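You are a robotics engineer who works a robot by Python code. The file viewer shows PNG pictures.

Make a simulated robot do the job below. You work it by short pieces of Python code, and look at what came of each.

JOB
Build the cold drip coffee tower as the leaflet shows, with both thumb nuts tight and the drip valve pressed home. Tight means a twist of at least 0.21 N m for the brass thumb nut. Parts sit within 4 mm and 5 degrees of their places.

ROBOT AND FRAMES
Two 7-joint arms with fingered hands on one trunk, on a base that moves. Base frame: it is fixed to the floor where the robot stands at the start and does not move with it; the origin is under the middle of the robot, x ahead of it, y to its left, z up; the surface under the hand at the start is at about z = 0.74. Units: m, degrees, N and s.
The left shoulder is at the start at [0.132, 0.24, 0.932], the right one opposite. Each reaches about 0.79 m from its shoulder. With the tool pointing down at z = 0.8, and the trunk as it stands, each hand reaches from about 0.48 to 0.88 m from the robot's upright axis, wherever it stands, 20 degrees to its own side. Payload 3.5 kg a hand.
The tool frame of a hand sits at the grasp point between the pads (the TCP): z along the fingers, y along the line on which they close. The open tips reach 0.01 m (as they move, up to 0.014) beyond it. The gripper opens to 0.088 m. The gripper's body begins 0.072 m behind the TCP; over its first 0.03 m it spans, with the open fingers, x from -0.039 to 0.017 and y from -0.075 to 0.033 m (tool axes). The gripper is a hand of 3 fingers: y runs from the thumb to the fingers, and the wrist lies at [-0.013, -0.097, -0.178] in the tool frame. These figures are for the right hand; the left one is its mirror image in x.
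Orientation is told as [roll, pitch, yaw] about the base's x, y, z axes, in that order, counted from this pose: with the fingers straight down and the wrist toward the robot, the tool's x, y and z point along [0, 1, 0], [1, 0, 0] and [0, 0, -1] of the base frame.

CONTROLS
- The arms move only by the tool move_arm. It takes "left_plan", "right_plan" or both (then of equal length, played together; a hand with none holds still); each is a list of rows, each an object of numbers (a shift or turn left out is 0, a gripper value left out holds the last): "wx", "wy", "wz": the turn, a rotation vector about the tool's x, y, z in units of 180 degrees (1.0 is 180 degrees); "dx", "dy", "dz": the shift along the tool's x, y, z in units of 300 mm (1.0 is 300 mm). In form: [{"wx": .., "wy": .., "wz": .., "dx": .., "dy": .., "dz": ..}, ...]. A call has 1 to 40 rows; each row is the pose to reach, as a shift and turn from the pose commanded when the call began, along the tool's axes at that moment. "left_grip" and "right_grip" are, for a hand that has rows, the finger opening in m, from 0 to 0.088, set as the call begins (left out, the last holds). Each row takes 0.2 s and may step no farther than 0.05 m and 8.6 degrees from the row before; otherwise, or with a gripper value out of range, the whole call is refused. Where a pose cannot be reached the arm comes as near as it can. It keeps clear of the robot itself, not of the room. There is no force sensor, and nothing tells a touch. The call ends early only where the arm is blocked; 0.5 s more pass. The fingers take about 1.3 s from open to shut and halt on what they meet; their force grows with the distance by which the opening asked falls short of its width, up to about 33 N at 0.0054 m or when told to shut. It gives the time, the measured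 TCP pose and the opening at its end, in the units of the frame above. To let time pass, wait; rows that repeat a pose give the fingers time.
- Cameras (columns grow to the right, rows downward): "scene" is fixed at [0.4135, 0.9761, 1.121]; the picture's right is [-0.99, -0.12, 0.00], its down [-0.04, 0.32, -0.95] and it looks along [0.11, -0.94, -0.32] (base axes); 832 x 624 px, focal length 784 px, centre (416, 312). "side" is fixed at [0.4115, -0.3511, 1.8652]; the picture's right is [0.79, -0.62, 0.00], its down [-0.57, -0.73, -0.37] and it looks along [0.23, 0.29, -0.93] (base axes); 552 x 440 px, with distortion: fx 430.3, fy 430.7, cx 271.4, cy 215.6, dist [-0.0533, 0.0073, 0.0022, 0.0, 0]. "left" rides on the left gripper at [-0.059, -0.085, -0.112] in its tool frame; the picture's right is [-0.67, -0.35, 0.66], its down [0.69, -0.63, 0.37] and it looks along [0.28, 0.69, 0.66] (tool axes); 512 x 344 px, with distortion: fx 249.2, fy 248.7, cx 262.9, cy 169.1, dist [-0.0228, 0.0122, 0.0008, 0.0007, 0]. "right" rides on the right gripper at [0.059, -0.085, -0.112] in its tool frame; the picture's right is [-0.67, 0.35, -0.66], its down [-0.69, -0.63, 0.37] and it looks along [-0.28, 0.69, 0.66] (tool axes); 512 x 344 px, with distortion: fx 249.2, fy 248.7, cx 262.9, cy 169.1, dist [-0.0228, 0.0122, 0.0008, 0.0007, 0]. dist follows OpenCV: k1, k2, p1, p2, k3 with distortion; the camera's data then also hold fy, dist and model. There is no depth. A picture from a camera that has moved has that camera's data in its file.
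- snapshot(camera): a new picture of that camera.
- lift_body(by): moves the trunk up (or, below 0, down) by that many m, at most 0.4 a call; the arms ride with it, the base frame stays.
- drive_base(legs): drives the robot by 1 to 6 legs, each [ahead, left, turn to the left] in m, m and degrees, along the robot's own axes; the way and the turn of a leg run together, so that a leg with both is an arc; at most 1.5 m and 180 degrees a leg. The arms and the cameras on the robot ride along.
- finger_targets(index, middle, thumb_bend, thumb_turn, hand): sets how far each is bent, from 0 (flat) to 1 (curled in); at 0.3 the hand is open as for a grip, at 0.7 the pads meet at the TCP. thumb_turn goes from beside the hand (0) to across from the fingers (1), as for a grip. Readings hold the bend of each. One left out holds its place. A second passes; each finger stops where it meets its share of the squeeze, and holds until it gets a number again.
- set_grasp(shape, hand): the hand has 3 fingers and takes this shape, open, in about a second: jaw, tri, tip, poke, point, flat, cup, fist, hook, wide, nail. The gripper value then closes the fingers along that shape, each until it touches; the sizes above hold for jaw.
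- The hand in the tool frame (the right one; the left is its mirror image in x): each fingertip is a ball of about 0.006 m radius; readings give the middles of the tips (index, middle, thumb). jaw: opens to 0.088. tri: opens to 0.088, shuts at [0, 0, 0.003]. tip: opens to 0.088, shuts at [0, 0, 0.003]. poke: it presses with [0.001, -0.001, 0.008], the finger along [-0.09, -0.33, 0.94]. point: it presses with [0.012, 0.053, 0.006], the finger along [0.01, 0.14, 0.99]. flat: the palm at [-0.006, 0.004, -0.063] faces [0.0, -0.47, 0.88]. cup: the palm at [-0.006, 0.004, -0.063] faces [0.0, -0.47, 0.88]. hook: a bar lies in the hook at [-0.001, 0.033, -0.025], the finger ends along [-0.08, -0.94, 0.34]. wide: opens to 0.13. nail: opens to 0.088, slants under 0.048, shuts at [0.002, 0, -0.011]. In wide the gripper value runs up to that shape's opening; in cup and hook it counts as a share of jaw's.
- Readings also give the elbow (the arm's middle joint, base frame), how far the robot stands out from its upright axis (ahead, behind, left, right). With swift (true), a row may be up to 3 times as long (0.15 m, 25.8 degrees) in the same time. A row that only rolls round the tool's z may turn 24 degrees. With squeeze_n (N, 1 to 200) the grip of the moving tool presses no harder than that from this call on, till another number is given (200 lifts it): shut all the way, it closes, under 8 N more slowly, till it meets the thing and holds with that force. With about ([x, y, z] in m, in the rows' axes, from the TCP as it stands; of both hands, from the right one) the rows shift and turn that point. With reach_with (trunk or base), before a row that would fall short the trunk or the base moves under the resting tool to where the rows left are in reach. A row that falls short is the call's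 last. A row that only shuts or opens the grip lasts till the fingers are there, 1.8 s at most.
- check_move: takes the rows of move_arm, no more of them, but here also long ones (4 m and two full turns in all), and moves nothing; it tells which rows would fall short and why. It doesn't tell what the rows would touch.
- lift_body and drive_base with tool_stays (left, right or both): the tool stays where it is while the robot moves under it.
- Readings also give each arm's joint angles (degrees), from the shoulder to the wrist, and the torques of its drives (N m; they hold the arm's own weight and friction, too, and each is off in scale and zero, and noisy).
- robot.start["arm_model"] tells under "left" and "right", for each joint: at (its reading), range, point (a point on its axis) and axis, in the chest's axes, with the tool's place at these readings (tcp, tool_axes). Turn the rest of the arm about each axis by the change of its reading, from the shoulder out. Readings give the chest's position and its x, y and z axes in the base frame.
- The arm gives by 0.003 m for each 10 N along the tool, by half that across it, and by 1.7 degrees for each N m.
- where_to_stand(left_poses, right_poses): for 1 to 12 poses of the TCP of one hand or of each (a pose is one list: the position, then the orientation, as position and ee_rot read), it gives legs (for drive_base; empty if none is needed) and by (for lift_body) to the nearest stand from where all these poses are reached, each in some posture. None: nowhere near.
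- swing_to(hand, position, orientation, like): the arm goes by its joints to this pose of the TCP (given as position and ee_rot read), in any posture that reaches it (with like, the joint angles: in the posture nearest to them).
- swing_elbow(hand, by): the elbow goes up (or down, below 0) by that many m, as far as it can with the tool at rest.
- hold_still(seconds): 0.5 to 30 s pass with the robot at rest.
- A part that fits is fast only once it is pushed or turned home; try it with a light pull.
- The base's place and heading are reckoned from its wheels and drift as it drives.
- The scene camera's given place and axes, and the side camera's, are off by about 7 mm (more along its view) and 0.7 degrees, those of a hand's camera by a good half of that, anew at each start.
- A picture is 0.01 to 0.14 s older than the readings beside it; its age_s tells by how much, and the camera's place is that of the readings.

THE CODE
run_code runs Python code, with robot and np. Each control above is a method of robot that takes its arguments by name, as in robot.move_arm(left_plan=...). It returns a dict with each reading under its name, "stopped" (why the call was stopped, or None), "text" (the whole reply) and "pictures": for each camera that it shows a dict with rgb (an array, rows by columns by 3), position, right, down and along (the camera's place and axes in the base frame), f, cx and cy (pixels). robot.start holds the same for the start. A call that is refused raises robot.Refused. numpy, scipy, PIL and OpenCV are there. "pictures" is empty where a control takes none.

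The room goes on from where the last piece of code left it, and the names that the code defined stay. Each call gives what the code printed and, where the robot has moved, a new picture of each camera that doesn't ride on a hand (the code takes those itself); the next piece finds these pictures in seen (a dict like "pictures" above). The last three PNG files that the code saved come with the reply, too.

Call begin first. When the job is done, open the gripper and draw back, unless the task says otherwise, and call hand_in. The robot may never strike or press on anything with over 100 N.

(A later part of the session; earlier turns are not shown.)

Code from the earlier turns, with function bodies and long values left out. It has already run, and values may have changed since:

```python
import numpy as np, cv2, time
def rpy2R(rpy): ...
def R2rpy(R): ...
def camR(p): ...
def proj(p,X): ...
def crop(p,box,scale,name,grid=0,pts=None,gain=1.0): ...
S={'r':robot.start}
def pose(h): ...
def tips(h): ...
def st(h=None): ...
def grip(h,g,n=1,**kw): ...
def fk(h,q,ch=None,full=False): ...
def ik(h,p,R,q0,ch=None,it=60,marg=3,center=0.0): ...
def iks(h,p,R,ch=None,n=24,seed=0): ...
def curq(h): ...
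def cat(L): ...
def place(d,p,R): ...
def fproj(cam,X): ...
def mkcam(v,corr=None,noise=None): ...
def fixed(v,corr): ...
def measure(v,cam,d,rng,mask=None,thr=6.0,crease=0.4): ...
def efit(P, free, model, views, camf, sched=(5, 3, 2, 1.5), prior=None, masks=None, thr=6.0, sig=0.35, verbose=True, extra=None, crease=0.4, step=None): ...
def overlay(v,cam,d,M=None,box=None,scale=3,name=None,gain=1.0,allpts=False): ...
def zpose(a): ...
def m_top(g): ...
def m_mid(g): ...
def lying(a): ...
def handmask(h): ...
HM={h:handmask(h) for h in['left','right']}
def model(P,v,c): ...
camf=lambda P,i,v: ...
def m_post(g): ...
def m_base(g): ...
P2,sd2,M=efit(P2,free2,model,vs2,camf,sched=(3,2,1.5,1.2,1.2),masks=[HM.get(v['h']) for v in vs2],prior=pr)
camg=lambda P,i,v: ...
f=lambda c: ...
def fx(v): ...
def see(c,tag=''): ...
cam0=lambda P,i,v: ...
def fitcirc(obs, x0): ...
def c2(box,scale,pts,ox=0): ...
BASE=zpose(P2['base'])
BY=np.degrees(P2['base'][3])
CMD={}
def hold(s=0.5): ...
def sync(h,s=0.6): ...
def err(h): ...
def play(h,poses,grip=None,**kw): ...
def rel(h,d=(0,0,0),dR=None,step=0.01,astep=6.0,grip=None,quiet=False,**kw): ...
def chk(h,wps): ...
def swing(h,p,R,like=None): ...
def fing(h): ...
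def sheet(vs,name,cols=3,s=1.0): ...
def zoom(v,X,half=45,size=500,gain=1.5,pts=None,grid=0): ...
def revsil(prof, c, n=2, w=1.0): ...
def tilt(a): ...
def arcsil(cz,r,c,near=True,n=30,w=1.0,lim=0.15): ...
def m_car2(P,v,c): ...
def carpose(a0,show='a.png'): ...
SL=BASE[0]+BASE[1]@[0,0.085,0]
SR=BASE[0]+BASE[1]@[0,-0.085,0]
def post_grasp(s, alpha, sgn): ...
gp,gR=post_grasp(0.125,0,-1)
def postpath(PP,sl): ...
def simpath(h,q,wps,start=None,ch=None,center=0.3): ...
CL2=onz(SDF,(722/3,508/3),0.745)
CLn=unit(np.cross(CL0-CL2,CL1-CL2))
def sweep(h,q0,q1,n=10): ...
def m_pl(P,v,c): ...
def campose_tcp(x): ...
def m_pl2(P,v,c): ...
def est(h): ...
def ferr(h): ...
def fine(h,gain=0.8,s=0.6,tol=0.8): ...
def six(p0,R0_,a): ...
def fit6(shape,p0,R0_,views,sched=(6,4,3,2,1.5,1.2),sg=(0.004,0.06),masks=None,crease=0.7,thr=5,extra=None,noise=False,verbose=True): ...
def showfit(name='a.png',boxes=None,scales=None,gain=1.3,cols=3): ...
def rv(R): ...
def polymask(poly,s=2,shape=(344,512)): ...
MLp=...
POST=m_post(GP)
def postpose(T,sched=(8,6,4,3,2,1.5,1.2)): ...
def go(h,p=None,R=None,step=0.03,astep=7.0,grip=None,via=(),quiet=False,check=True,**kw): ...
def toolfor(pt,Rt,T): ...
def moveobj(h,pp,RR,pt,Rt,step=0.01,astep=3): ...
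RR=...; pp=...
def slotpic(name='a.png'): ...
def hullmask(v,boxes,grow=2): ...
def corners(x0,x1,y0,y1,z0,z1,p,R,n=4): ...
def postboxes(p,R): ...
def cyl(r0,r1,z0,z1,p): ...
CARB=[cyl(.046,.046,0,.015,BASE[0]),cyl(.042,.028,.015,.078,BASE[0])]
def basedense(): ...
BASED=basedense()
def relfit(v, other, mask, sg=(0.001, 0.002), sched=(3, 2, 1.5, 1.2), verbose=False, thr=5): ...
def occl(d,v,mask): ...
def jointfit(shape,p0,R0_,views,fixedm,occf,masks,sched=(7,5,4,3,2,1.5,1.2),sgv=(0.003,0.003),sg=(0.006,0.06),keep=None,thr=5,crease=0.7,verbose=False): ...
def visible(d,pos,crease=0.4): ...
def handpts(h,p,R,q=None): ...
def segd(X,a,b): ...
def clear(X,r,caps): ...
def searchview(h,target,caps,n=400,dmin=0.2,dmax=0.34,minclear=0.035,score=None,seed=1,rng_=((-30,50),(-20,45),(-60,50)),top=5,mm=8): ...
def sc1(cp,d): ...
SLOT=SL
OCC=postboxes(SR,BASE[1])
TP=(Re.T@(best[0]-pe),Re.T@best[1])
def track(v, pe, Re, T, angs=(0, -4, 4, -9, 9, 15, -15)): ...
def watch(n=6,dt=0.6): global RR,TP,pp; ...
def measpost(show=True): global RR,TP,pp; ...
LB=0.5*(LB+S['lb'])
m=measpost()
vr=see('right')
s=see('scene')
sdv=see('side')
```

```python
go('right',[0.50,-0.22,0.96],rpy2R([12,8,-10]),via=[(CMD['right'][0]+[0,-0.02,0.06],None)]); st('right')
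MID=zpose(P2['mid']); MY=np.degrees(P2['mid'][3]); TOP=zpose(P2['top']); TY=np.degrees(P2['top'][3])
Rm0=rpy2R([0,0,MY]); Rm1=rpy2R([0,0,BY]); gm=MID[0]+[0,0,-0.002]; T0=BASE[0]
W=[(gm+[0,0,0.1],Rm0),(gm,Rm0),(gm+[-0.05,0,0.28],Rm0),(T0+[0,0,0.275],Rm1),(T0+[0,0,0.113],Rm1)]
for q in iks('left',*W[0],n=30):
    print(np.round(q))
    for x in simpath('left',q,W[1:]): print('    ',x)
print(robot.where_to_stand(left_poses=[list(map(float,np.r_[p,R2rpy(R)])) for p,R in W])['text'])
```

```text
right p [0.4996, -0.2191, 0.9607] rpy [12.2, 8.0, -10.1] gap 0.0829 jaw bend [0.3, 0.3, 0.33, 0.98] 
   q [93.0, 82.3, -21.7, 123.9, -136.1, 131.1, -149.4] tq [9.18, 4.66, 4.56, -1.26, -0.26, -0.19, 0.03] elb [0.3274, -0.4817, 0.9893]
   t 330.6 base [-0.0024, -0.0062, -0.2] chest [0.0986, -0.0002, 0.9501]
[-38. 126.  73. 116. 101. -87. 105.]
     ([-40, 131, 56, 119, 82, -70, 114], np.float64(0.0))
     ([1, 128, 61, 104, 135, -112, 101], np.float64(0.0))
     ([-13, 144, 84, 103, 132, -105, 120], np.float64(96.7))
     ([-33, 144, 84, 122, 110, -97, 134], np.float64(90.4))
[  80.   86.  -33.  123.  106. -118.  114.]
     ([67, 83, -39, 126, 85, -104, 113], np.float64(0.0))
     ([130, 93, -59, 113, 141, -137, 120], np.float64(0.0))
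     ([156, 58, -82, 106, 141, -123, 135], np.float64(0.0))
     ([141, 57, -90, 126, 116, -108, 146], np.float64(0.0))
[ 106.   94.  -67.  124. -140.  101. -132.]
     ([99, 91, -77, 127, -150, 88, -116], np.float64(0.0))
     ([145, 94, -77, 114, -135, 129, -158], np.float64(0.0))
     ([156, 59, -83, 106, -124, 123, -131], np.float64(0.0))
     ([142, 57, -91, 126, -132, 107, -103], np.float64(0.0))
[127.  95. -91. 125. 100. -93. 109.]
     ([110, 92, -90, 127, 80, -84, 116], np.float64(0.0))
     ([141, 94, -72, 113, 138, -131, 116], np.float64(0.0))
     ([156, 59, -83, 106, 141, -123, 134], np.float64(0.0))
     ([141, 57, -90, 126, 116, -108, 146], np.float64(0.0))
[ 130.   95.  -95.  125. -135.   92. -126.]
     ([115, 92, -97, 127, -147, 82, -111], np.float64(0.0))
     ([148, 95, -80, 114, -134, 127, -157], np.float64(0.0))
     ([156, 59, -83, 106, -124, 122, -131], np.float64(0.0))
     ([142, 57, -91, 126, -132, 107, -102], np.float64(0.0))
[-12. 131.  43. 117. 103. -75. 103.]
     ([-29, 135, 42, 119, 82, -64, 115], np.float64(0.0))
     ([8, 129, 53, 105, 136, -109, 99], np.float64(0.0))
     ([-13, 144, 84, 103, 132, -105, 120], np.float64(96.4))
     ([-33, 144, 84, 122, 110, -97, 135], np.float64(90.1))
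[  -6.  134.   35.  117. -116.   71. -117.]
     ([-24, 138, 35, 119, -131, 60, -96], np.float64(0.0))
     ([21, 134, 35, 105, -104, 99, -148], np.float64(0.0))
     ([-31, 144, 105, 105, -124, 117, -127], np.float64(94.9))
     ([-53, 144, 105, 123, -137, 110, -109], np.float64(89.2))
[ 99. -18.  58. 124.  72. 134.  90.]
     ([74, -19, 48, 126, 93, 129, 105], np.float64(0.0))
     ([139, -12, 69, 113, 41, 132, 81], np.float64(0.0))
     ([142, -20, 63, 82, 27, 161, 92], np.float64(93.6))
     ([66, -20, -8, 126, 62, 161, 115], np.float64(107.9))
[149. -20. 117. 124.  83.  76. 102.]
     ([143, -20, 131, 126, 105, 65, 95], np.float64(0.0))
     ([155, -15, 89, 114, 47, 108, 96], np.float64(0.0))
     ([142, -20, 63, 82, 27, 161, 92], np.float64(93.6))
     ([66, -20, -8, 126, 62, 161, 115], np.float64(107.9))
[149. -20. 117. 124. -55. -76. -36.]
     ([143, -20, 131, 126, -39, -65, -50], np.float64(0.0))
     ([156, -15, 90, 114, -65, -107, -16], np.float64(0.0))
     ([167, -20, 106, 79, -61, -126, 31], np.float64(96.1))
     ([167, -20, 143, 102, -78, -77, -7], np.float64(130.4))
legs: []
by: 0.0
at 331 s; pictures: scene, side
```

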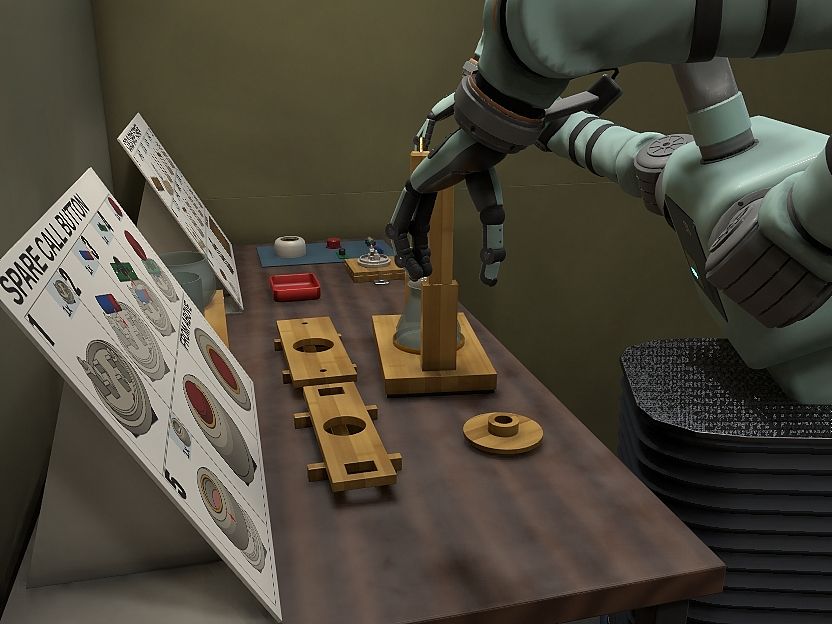

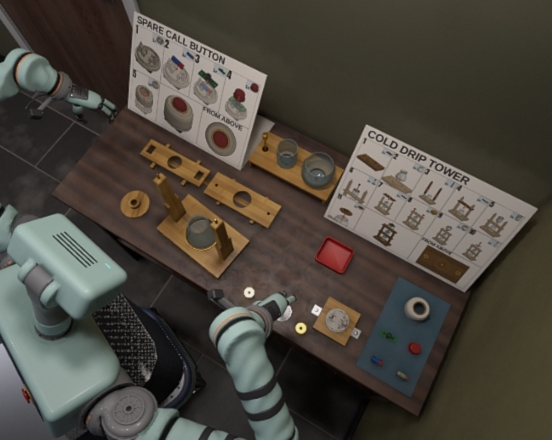

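```python
p1=np.array([0.45,0.42,0.98]); R1=rpy2R([0,0,MY+15])
q1,e=ik('left',p1,R1,np.array([106,104,-67,124,-130,101,-132.]),center=0.5); print(q1,e,curq('left'))
sweep('left',curq('left'),q1)
for t in np.linspace(0,1,11):
    q=curq('left')+(q1-curq('left'))*t; X,r=handpts('left',*fk('left',q),q); print(round(clear(X,r,[(SL,SL+[0,0,.25],.02)]),3),round((((X-CL2)@CLn)-r).min(),3),end=' | ')
```

```text
[  96.432   125.4688  -41.5495  123.955  -122.3246  110.2869 -149.5058] 3.0440293108054243e-05 [ 61.1 145.5 -36.7 111.1 -45.5  67.3 128.1]
0.0 [0.4463 0.399  0.9652] elbow [0.0941 0.4413 1.1522] dist leaflet 0.248
0.1 [0.4432 0.4177 0.9582] elbow [0.0924 0.4505 1.1426] dist leaflet 0.241
0.2 [0.4482 0.4325 0.9574] elbow [0.0919 0.4592 1.133 ] dist leaflet 0.232
0.3 [0.4579 0.4398 0.961 ] elbow [0.0927 0.4674 1.1235] dist leaflet 0.224
0.4 [0.4683 0.4388 0.9665] elbow [0.0946 0.4751 1.1142] dist leaflet 0.218
0.5 [0.4755 0.4313 0.9715] elbow [0.0976 0.4822 1.1052] dist leaflet 0.217
0.6 [0.4775 0.4208 0.9744] elbow [0.1017 0.4886 1.0967] dist leaflet 0.22
0.7 [0.4741 0.4118 0.9748] elbow [0.1068 0.4944 1.0887] dist leaflet 0.226
0.8 [0.4667 0.4078 0.9743] elbow [0.1128 0.4995 1.0813] dist leaflet 0.233
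0.9 [0.4578 0.4107 0.9751] elbow [0.1196 0.5039 1.0747] dist leaflet 0.24
1.0 [0.45 0.42 0.98] elbow [0.1272 0.5077 1.0688] dist leaflet 0.245
0.175 0.202 | 0.162 0.209 | 0.151 0.212 | 0.144 0.208 | 0.141 0.201 | 0.143 0.201 | 0.149 0.195 | 0.159 0.189 | 0.17 0.186 | 0.172 0.185 | 0.154 0.188 |
at 331 s; pictures: none, as the robot has not moved
```

```python
swing('left',p1,R1,like=q1); st('left')
print(chk('left',W))
gm=MID[0]+Rm0@[-0.001,0,0.002]
go('left',gm+[0,0,0.12],Rm0,grip=0.075); go('left',gm+[0,0,0.03],Rm0,step=0.015); fine('left'); st('left')
GM=P2['gm'].copy(); MIDM=m_mid(GM)
v=see('left'); s=see('scene')
p_,R_=fit6(MIDM,*MID,[v],masks=[HM['left']],sg=[0.003,0.003,0.001,0.003,0.003,0.02]); print((p_-MID[0])*1000,rv(R_@MID[1].T))
sheet([overlay(v,mkcam(v),place(MIDM,p_,R_),box=(0,0,512,344),scale=1.8),zoom(s,gm,70,600,pts=tips('left'))],'a.png')
```

```text
left p [0.4501, 0.4186, 0.9793] rpy [-0.1, 0.1, 36.3] gap 0.0497 jaw bend [0.47, 0.47, 0.48, 1.0] 
   q [92.1, 127.5, -37.0, 123.7, -119.1, 108.4, -149.1] tq [2.24, 3.81, 3.7, -2.52, -0.36, -0.14, 0.01] elb [0.1207, 0.5026, 1.0738]
   t 334.8 base [-0.0024, -0.0062, -0.2] chest [0.0989, 0.0006, 0.9471]
every row is in reach
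left fingertips at the last pose, as now bent (base frame): [[0.533, 0.065, 0.876], [0.53, 0.079, 0.877], [0.472, 0.056, 0.877]]
  fine [ 0.3 -1.3 -0. ] [ 0.13  0.08 -0.26] -> [1.  1.  0.1] [0.01 0.23 0.37]
left p [0.5633, 0.2957, 0.7921] rpy [0.1, 0.2, 21.9] gap 0.076 jaw bend [0.36, 0.36, 0.36, 0.98] 
   q [75.5, 87.2, -41.5, 126.8, -154.7, 106.2, -132.7] tq [8.39, 6.96, 5.32, -0.1, -0.36, -0.16, -0.03] elb [0.2959, 0.5087, 0.9538]
   t 339.9 base [-0.0024, -0.0062, -0.2] chest [0.1, -0.0005, 0.9466]
n 90 med|r| 0.095 inl 0.99
[ 1.2708  0.5102 -0.5554] [ 0.05 -0.02  0.02]
at 340 s; pictures: scene, side, a.png
```

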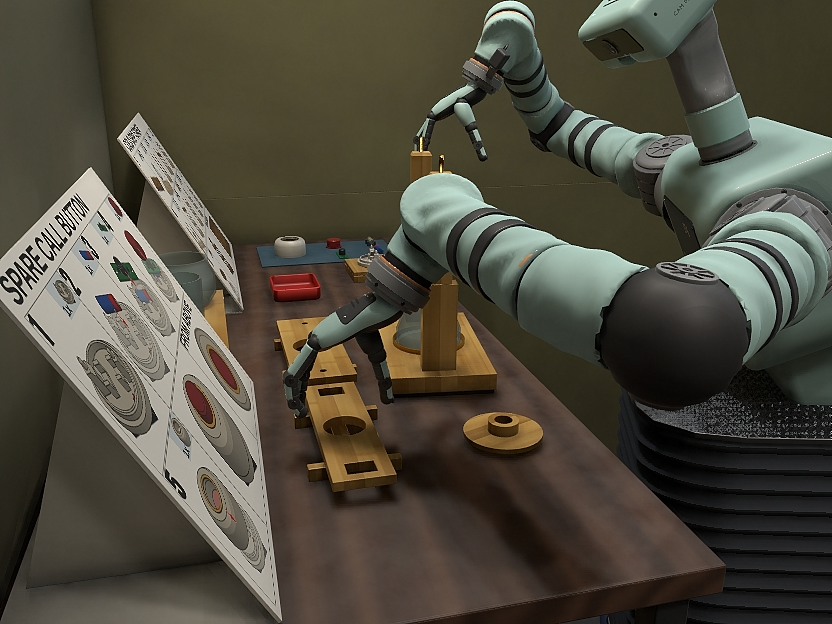

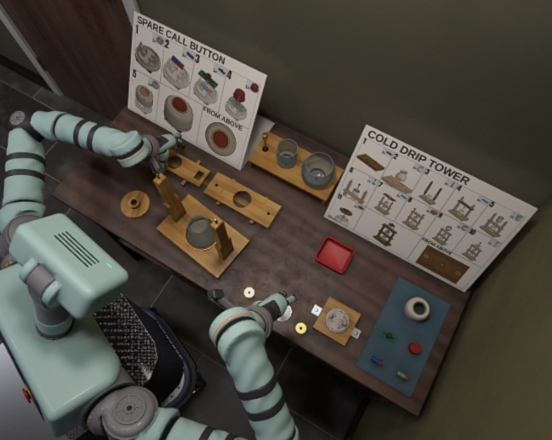

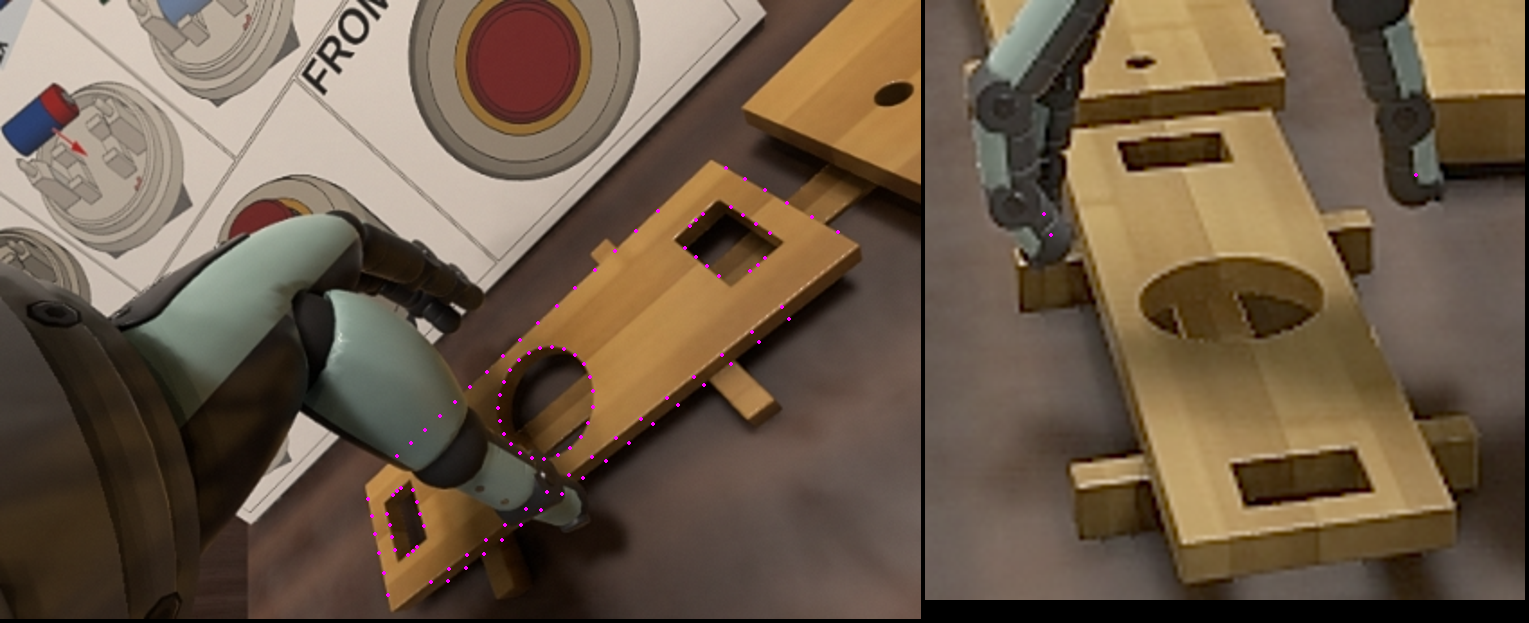

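```python
go('left',gm,Rm0,step=0.008,grip=0.07); hold(); print(ferr('left'))
for g_ in [0.062,0.057,0.0525]:
    grip('left',g_,n=4,squeeze_n=10); fing('left')
hold(0.8); fing('left')
rel('left',[0,0,0.015],step=0.004)
MLs=polymask([(0,280),(130,360),(270,255),(350,232),(400,238),(490,275),(550,335),(510,385),(470,380),(520,440),(600,470),(635,520),(610,555),(520,545),(335,450),(225,620),(215,688),(0,688)])
def shelfpose(h,Mod,T,mask,sched=(8,6,4,3,2,1.5,1.2)):
    pe,Re,v=est(h); p_,R_=fit6(Mod,pe+Re@T[0],Re@T[1],[v],masks=[mask],sched=sched,verbose=False)
    n=len(measure(v,mkcam(v),place(Mod,p_,R_),0.8,mask,4,0.7)[0])
    return p_,R_,(Re.T@(p_-pe),Re.T@R_),n
TM=(Rm0.T@(MID[0]-gm),Rm0.T@MID[1])
for i in range(5):
    hold(0.6); p_,R_,TM,n=shelfpose('left',MIDM,TM,MLs); print(n,S['r']['left_finger_gap'],np.round((p_-MID[0])*1000,1),rv(MID[1].T@R_),np.round(TM[0]*1000,1))
showfit(boxes=[(0,0,512,344)])
```

```text
(array([0.1, 1.2, 0.3]), array([0.03, 0.28, 0.29]))
  gap 0.0645 bend [0.41, 0.42, 0.41, 0.99] tips [[-0.0054, 0.038, 0.0042], [0.0087, 0.0366, 0.0033], [0.0, -0.0383, 0.0023]]
  gap 0.0563 bend [0.44, 0.44, 0.45, 0.99] tips [[-0.0051, 0.0338, 0.0031], [0.0099, 0.035, 0.0032], [-0.001, -0.0345, 0.0018]]
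  gap 0.0543 bend [0.46, 0.45, 0.46, 1.0] tips [[-0.0047, 0.0333, 0.0038], [0.009, 0.0325, 0.0041], [-0.0002, -0.0327, 0.0028]]
  gap 0.054 bend [0.46, 0.45, 0.46, 1.0] tips [[-0.0057, 0.0321, 0.0046], [0.0088, 0.0335, 0.0029], [-0.0002, -0.0327, 0.0028]]
83 0.0544 [ 1.1 -0.8 12.6] [ 1.81 -0.26 -0.19] [-0.   0.2 -0.5]
83 0.0544 [ 1.1 -0.8 12.6] [ 1.81 -0.21 -0.18] [-0.1  0.2 -0.5]
83 0.0544 [ 1.1 -0.8 12.5] [ 1.81 -0.26 -0.19] [-0.1  0.2 -0.5]
83 0.0544 [ 1.1 -0.8 12.5] [ 1.81 -0.25 -0.19] [-0.1  0.2 -0.5]
83 0.0544 [ 1.1 -0.8 12.6] [ 1.82 -0.25 -0.18] [-0.1  0.2 -0.5]
at 351 s; pictures: scene, side, a.png
```

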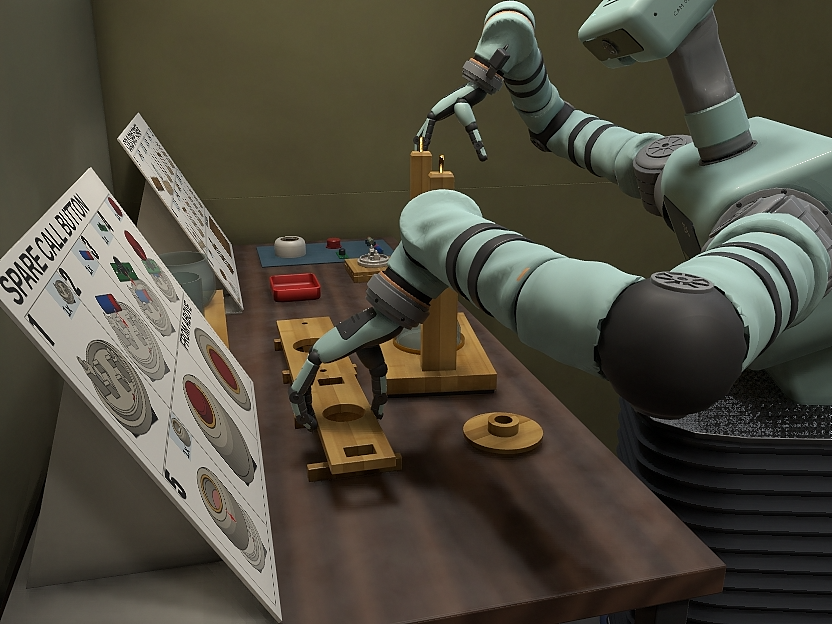

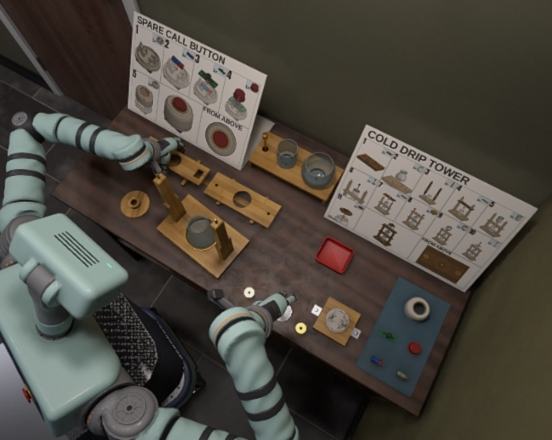

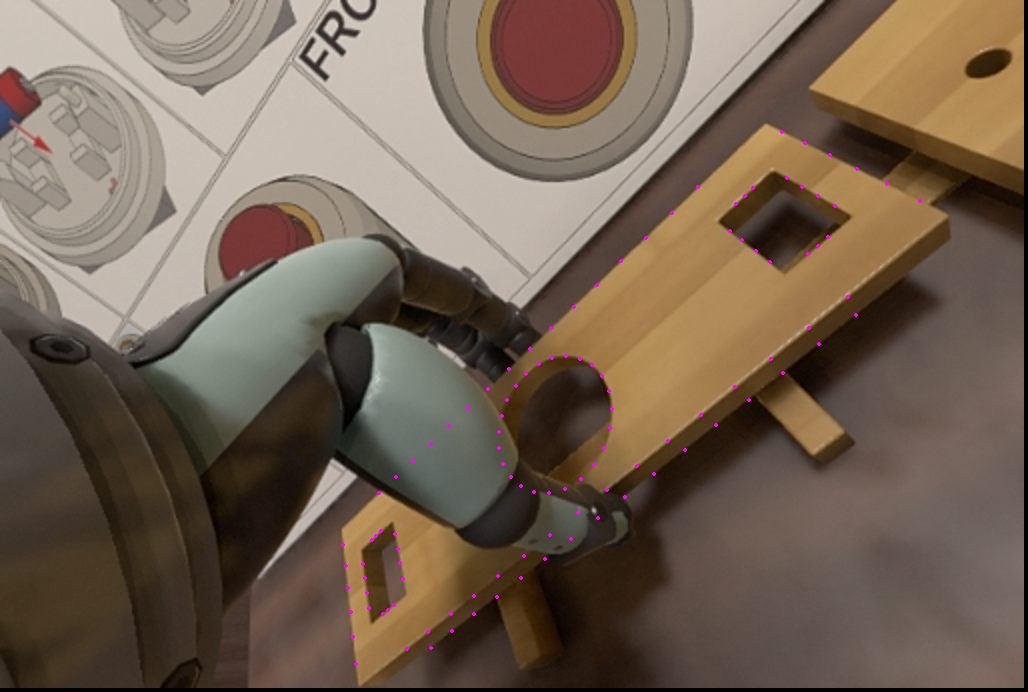

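```python
rel('left',[0,0.01,0.05],step=0.01); go('left',[0.555,0.30,1.05],step=0.02); fing('left')
pt,Rt=toolfor(BASE[0]+[0,0,0.277],BASE[1],TM); go('left',pt+[0,0,0.005],Rt,step=0.015); hold(0.8); st('left')
p_,R_,TM,n=shelfpose('left',MIDM,TM,MLs); print(n,np.round(BASE[1].T@(p_-BASE[0])*1000,1),rv(BASE[1].T@R_),np.round(TM[0]*1000,1))
vl=S['fit']['views'][0]; vr=see('right'); s=see('scene')
TOWER=cat([place(POST,SL,BASE[1]),place(POST,SR,BASE[1])]); d=cat([TOWER,place(MIDM,p_,R_)])
sheet([overlay(vl,mkcam(vl),d,box=(0,0,512,344),scale=1.8,gain=1.3),overlay(s,mkcam(s),d,box=(370,80,500,220),scale=4.5,gain=1.3)],'a.png')
```

```text
gap 0.0536 bend [0.46, 0.45, 0.46, 1.0] tips [[-0.0053, 0.0326, 0.003], [0.0088, 0.0335, 0.0029], [-0.0002, -0.0327, 0.0028]]
left p [0.5013, 0.0653, 1.048] rpy [-1.9, 0.4, 14.1] gap 0.0542 jaw bend [0.46, 0.45, 0.45, 1.0] 
   q [148.8, 58.0, -70.9, 105.8, -135.3, 134.9, -136.9] tq [10.49, 1.47, 4.3, -3.04, -0.37, -0.21, -0.04] elb [0.3703, 0.3347, 1.1451]
   t 360.3 base [-0.0024, -0.0062, -0.2] chest [0.1001, -0.0003, 0.9487]
81 [  1.2   2.4 282.1] [-1.21 -0.06 -0.02] [ 0.   0.3 -0.8]
at 360 s; pictures: scene, side, a.png
```

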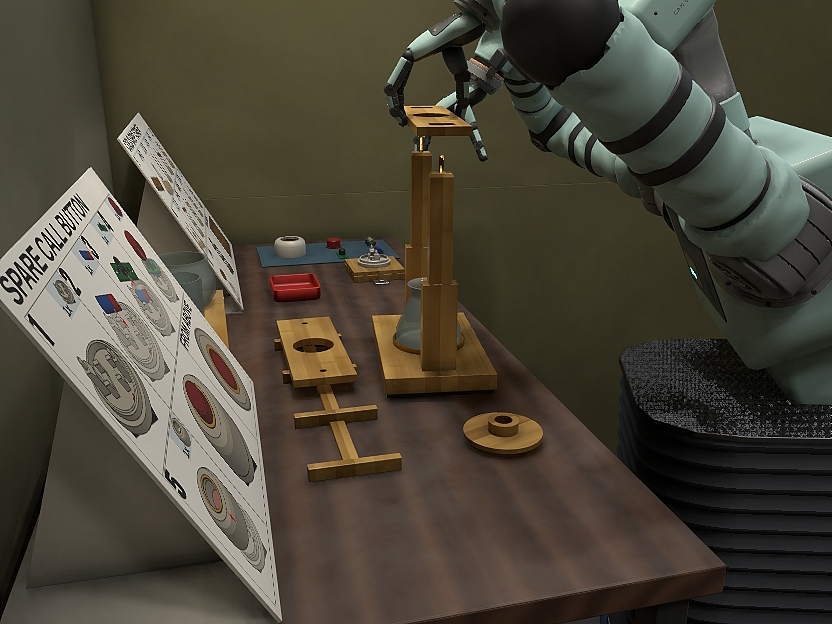

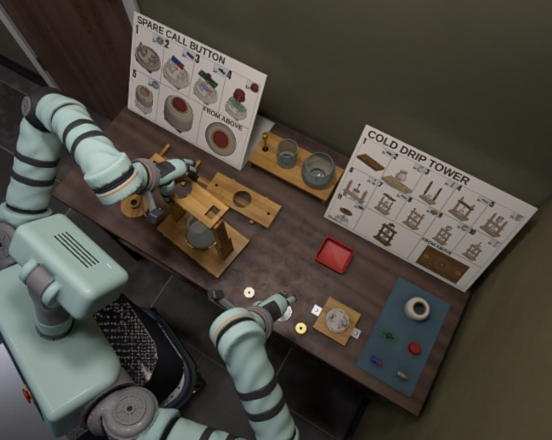

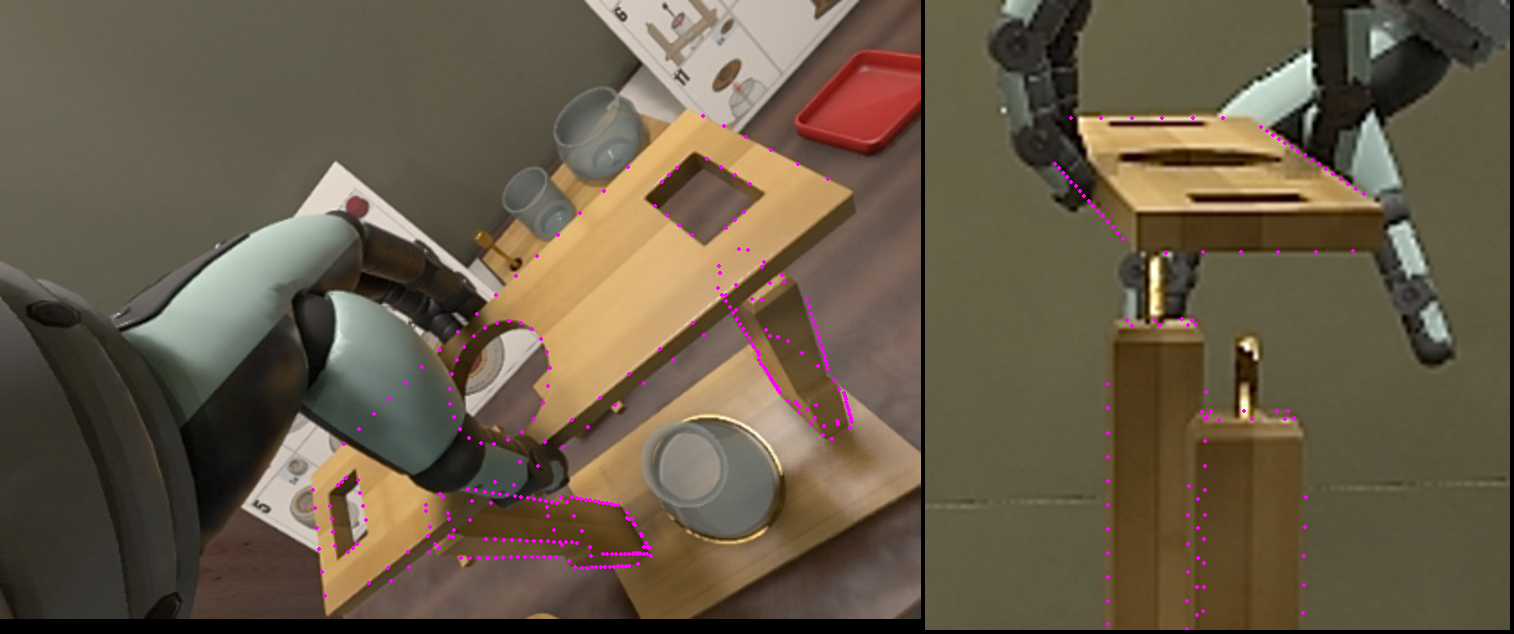

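```python
def studsil(p,c): return place(revsil([(0.0025,0.231),(0.0025,0.245)],c-p,4),p,np.eye(3))
def shelfbox(p,R,W_=0.058): return [corners(-W_/2,W_/2,-.105,.105,-0.01,0,p,R,2)]
def shelfmeas(h,Mod,T,mask,W_=0.058,show=True,extra_views=()):
    p_,R_,T,n=shelfpose(h,Mod,T,mask); vl=S['fit']['views'][0]; s=see('scene'); raw=BASE[1].T@(p_-BASE[0])*1000
    FX=cat([TOWER,place(BASED,*BASE)])
    vs_=[vl,s]+list(extra_views)
    p_,R_=jointfit(Mod,p_,R_,vs_,FX,lambda p,R: shelfbox(p,R,W_)+CARB+[corners(-.013,.013,-.009,.009,0,0,SL,BASE[1])],[mask,None]+[None]*len(extra_views),sgv=(0.0015,0.002),sched=(4,3,2.5,2,1.5,1.2))
    Q=S['fit']['Q']; loc=lambda y: np.round(BASE[1].T@(p_+R_@[0,y,-0.01]-BASE[0])*1000-[0,y*1000,0],1)
    print('n',n,'raw',np.round(raw,1),'holeL',loc(.085),'holeR',loc(-.085),'rot',rv(BASE[1].T@R_),'corr',np.round(camR(vl)@Q['n#0'][:3]*1000,1),'inhand',np.round(T[0]*1000,1))
    if show:
        u=proj(s,p_)[0]; showfit(boxes=[(0,0,512,344),(u[0]-55,u[1]-45,u[0]+60,u[1]+75)]+[(0,0,512,344)]*len(extra_views),scales=[2,5.5,1.5],cols=2)
    return p_,R_,T
p_,R_,TM=shelfmeas('left',MIDM,TM,MLs,show=False)
moveobj('left',p_,R_,BASE[0]+[0,0,0.262],BASE[1],step=0.005); rel('left',[0,0,-0.017],step=0.005); hold(0.8)
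p_,R_,TM=shelfmeas('left',MIDM,TM,MLs)
```

```text
n 80 raw [  1.2   2.4 282.1] holeL [  0.4   1.5 270.1] holeR [  0.3   1.6 274. ] rot [-1.34 -0.08 -0.05] corr [-0.8 -0.7  0.1] inhand [ 0.1  0.3 -0.8]
n 75 raw [  1.7  -1.2 245.5] holeL [ -0.4  -0.6 235.2] holeR [  0.1  -0.6 237.6] rot [-0.8   0.08  0.18] corr [-1.9  0.2  0.8] inhand [-0.2 -0.  -0.8]
at 364 s; pictures: scene, side, a.png
```

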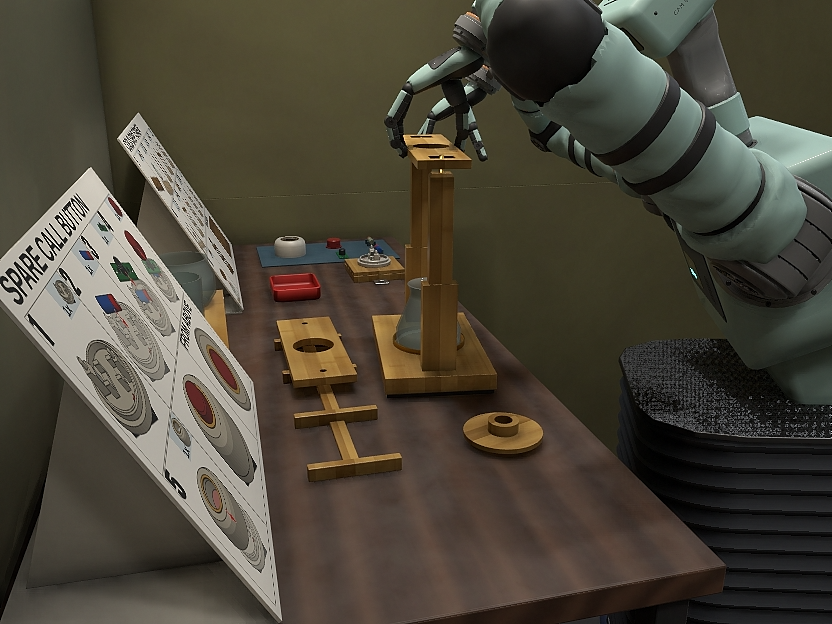

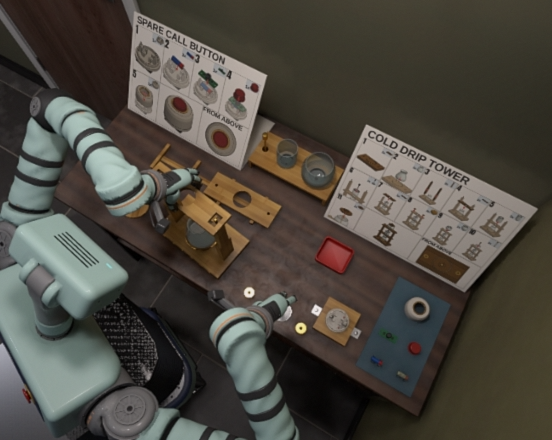

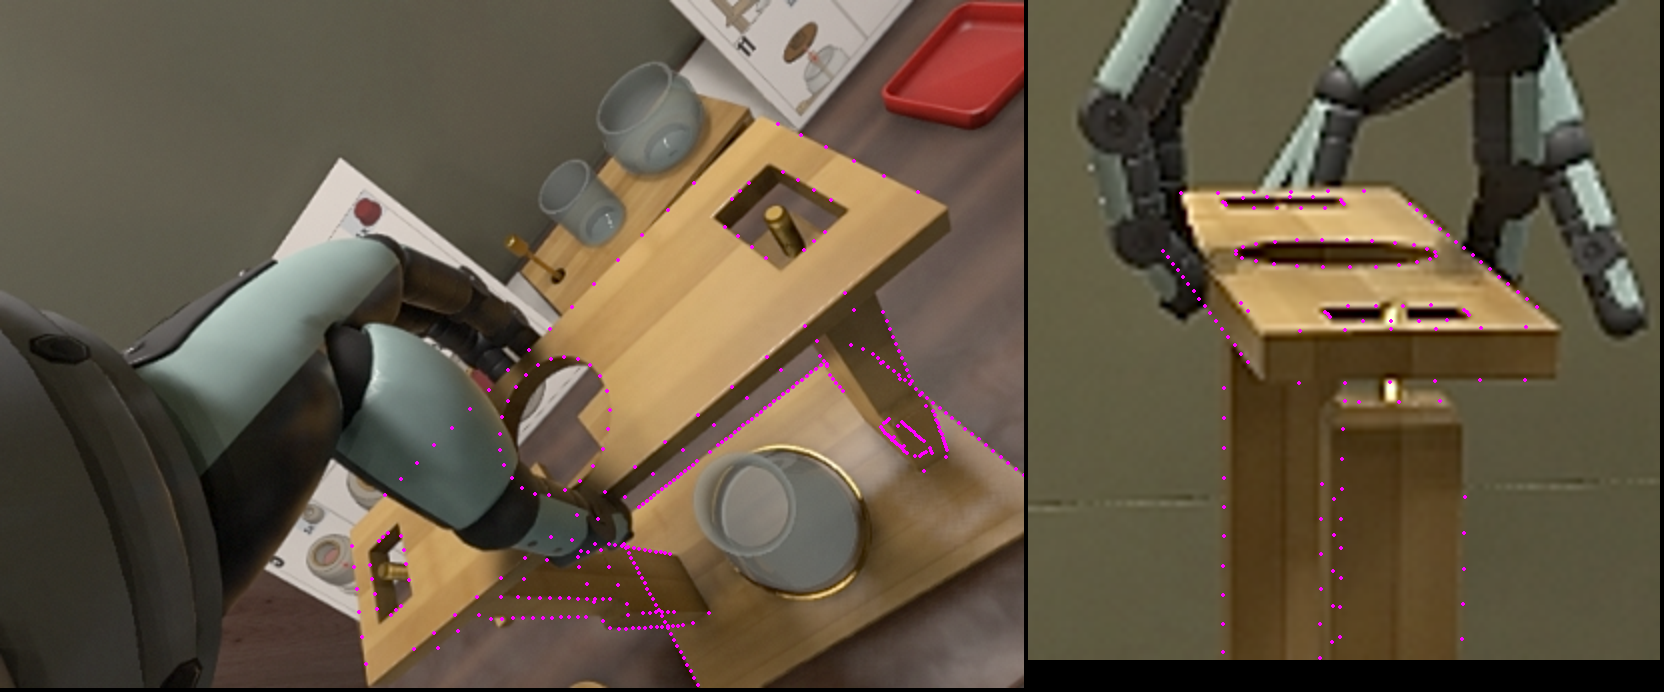

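```python
moveobj('left',p_,R_,BASE[0]+[0,0,0.2425],BASE[1],step=0.004)
for dz in [0.006,0.006,0.008]:
    rel('left',[0,0,-dz],step=0.002,quiet=True); hold(); p_,R_,TM=shelfmeas('left',MIDM,TM,MLs,show=True)
    if abs(rv(BASE[1].T@R_)[0])>2 or TM[0][2]<-0.0025: print('check'); break
```

```text
n 78 raw [  1.7  -1.3 234.5] holeL [ -0.2   0.3 223.2] holeR [  0.6   0.3 226.9] rot [-1.25  0.42  0.29] corr [-1.6  1.3  0.6] inhand [-0.2  0.  -0.3]
n 79 raw [  1.2  -1.7 228.6] holeL [ -0.3  -0.3 219.3] holeR [  0.6  -0.3 217.9] rot [0.48 0.12 0.32] corr [-1.1  1.1  0.2] inhand [-0.4 -0.  -0.5]
n 66 raw [ -0.3   0.6 221.3] holeL [ -0.3  -0.1 209.8] holeR [  0.1  -0.  213.1] rot [-1.11  0.14  0.11] corr [ 0.3 -0.4  0.1] inhand [ 0.3 -0.2 -0.5]
at 369 s; pictures: scene, side, a.png
```

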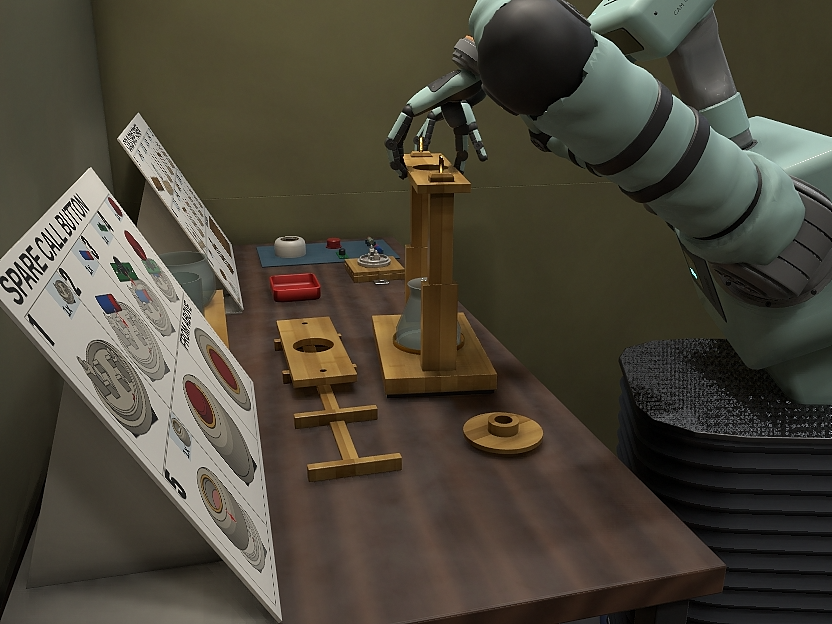

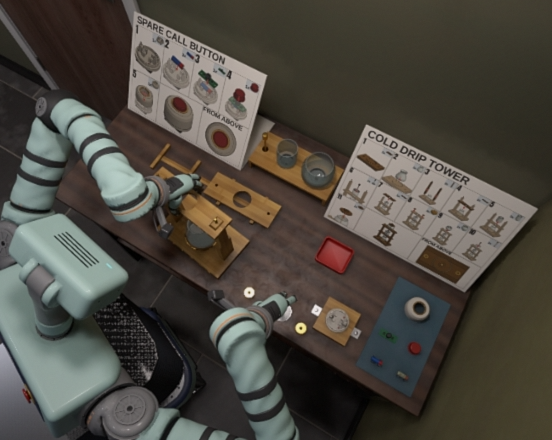

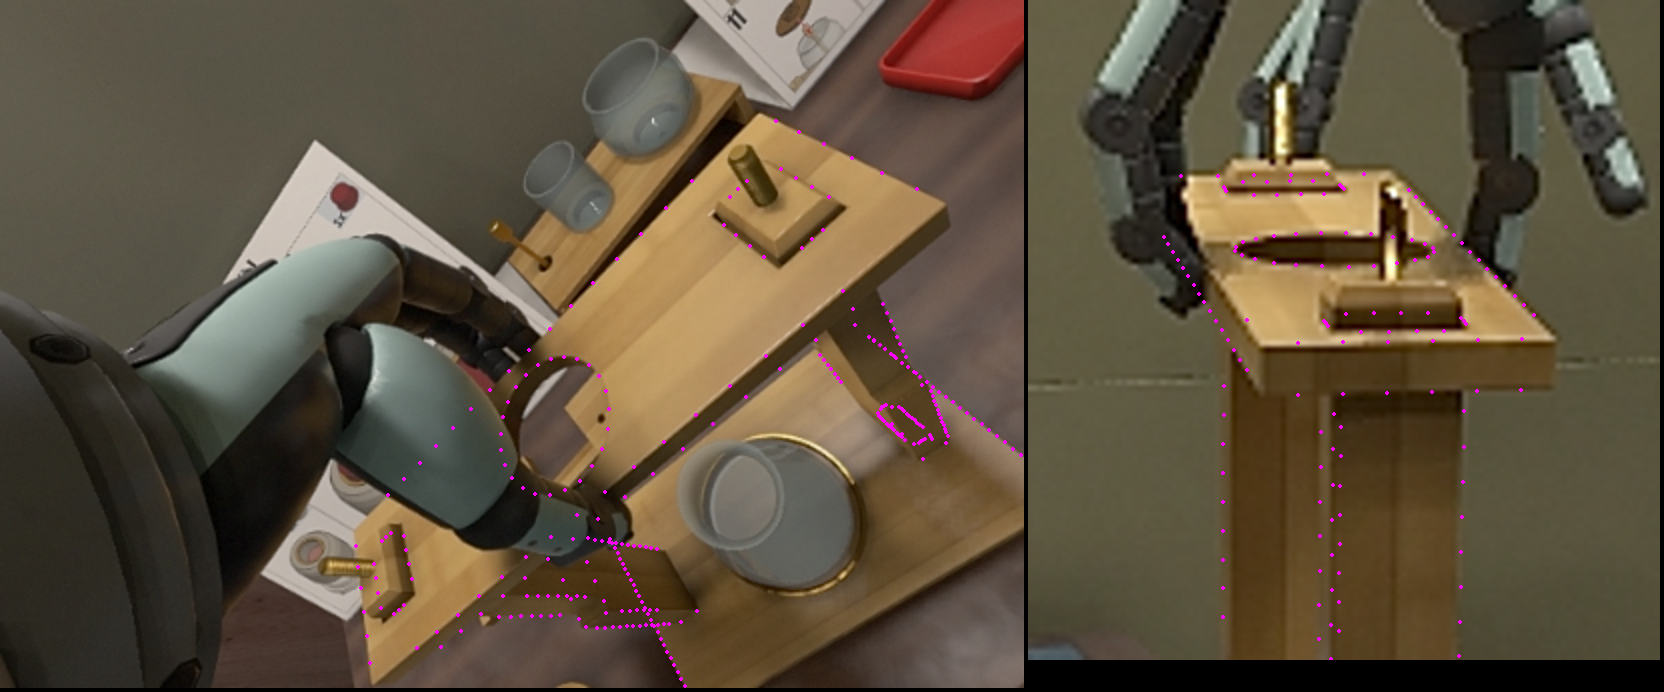

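```python
postcaps=[(SL,SL+[0,0,.248],.016),(SR,SR+[0,0,.248],.016)]
def armclear(h,caps):
    X,r=handpts(h,*pose(h),curq(h)); return np.round(np.array([min((segd(x[None],a,b)[0]-rr-rx) for a,b,rr in caps) for x,rx in zip(X,r)])*1000).astype(int)
ok=True
for dz in [0.02,0.02,0.02,0.02,0.015]:
    rel('left',[0,0,-dz],step=0.004,quiet=True); hold(); p_,R_,TM,n=shelfpose('left',MIDM,TM,MLs)
    print(n,np.round(BASE[1].T@(p_-BASE[0])*1000,1),rv(BASE[1].T@R_),np.round(TM[0]*1000,1),'clear',armclear('left',postcaps).min())
    if abs(rv(BASE[1].T@R_)[0])>3 or TM[0][2]<-0.003: ok=False; break
showfit(boxes=[(0,0,512,344)])
```

```text
58 [ -0.7  -0.6 200.1] [1.1  0.1  0.03] [-0.2  0.1 -0. ] clear 36
56 [  1.1  -0.2 180.5] [ 1.54 -0.06  0.36] [ 0.   0.1 -0.2] clear 30
58 [  1.1  -1.1 160.5] [ 0.33 -0.04  0.47] [-0.3  0.1 -0.4] clear 27
60 [  1.7  -2.4 141.1] [-0.    0.24  0.24] [-0.4  0.6 -0.3] clear 28
59 [  0.8  -0.  126. ] [-0.34  0.17  0.25] [-0.3  0.1 -0.1] clear 26
at 379 s; pictures: scene, side, a.png
```

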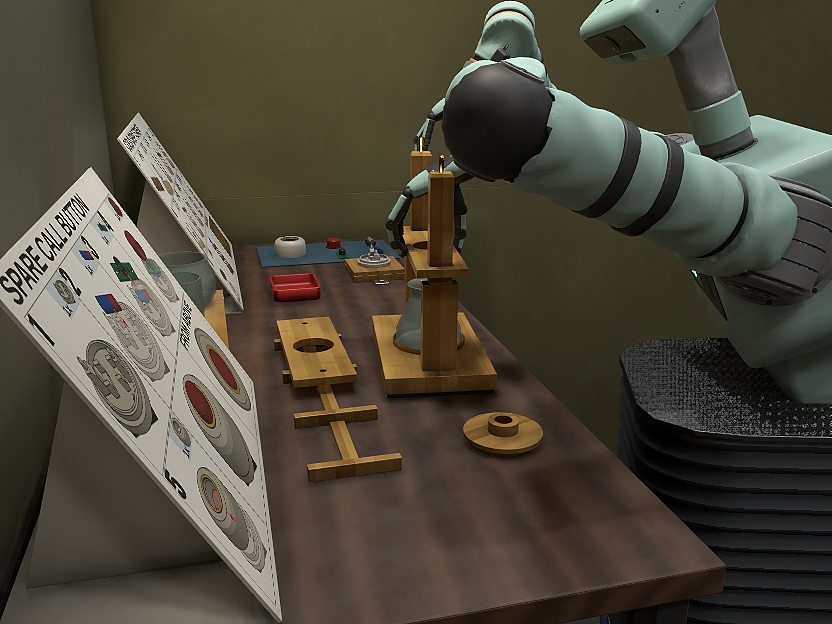

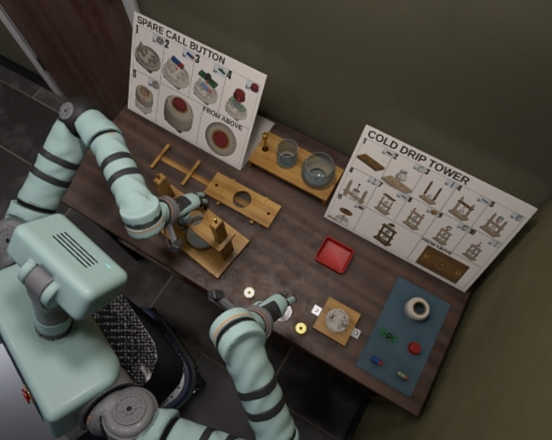

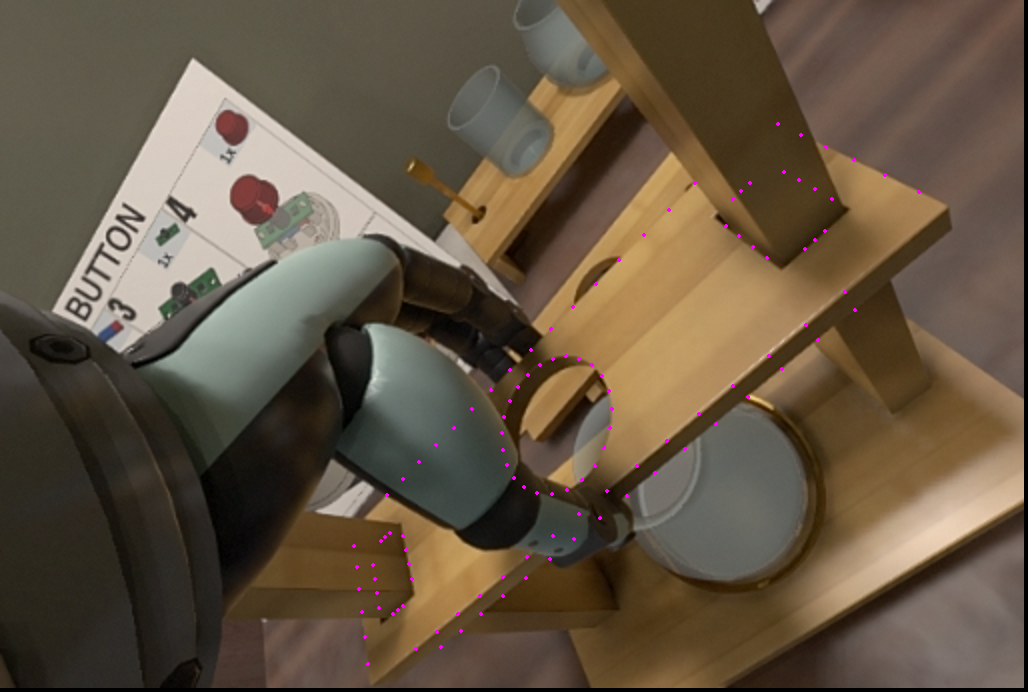

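```python
rel('left',[0,0,-0.0125],step=0.0025,quiet=True); hold(); p_,R_,TM,n=shelfpose('left',MIDM,TM,MLs)
print(n,np.round(BASE[1].T@(p_-BASE[0])*1000,1),rv(BASE[1].T@R_),np.round(TM[0]*1000,1),'clear',armclear('left',postcaps).min())
if (p_-BASE[0])[2]<0.1165:
    grip('left',0.076,n=5,squeeze_n=200); rel('left',[0,0,0.03],step=0.008); rel('left',[0,0,0.14],step=0.02)
    go('left',[0.46,0.26,1.06],rpy2R([0,0,25])); go('left',[0.46,0.36,1.02],rpy2R([-10,5,35]))
    s=see('scene'); sdv=see('side'); vr=see('right')
    p_,R_=jointfit(MIDM,BASE[0]+[0,0,0.1144],BASE[1],[s,sdv,vr],cat([TOWER,place(BASED,*BASE)]),lambda p,R: shelfbox(p,R)+CARB,[None,None,HM['right']],sgv=(0.001,0.002),sched=(3,2.5,2,1.5,1.2))
    print(np.round(BASE[1].T@(p_-BASE[0])*1000,1),rv(BASE[1].T@R_)); crop(s,(360,130,510,400),4,'a.png',gain=1.3)
```

```text
58 [  0.6   0.6 114.6] [ 0.11 -0.38  0.18] [ 0.3  0.1 -0.4] clear 22
[ -0.5   0.6 114.8] [ 0.15 -0.2   0.08]
at 390 s; pictures: scene, side, a.png
```

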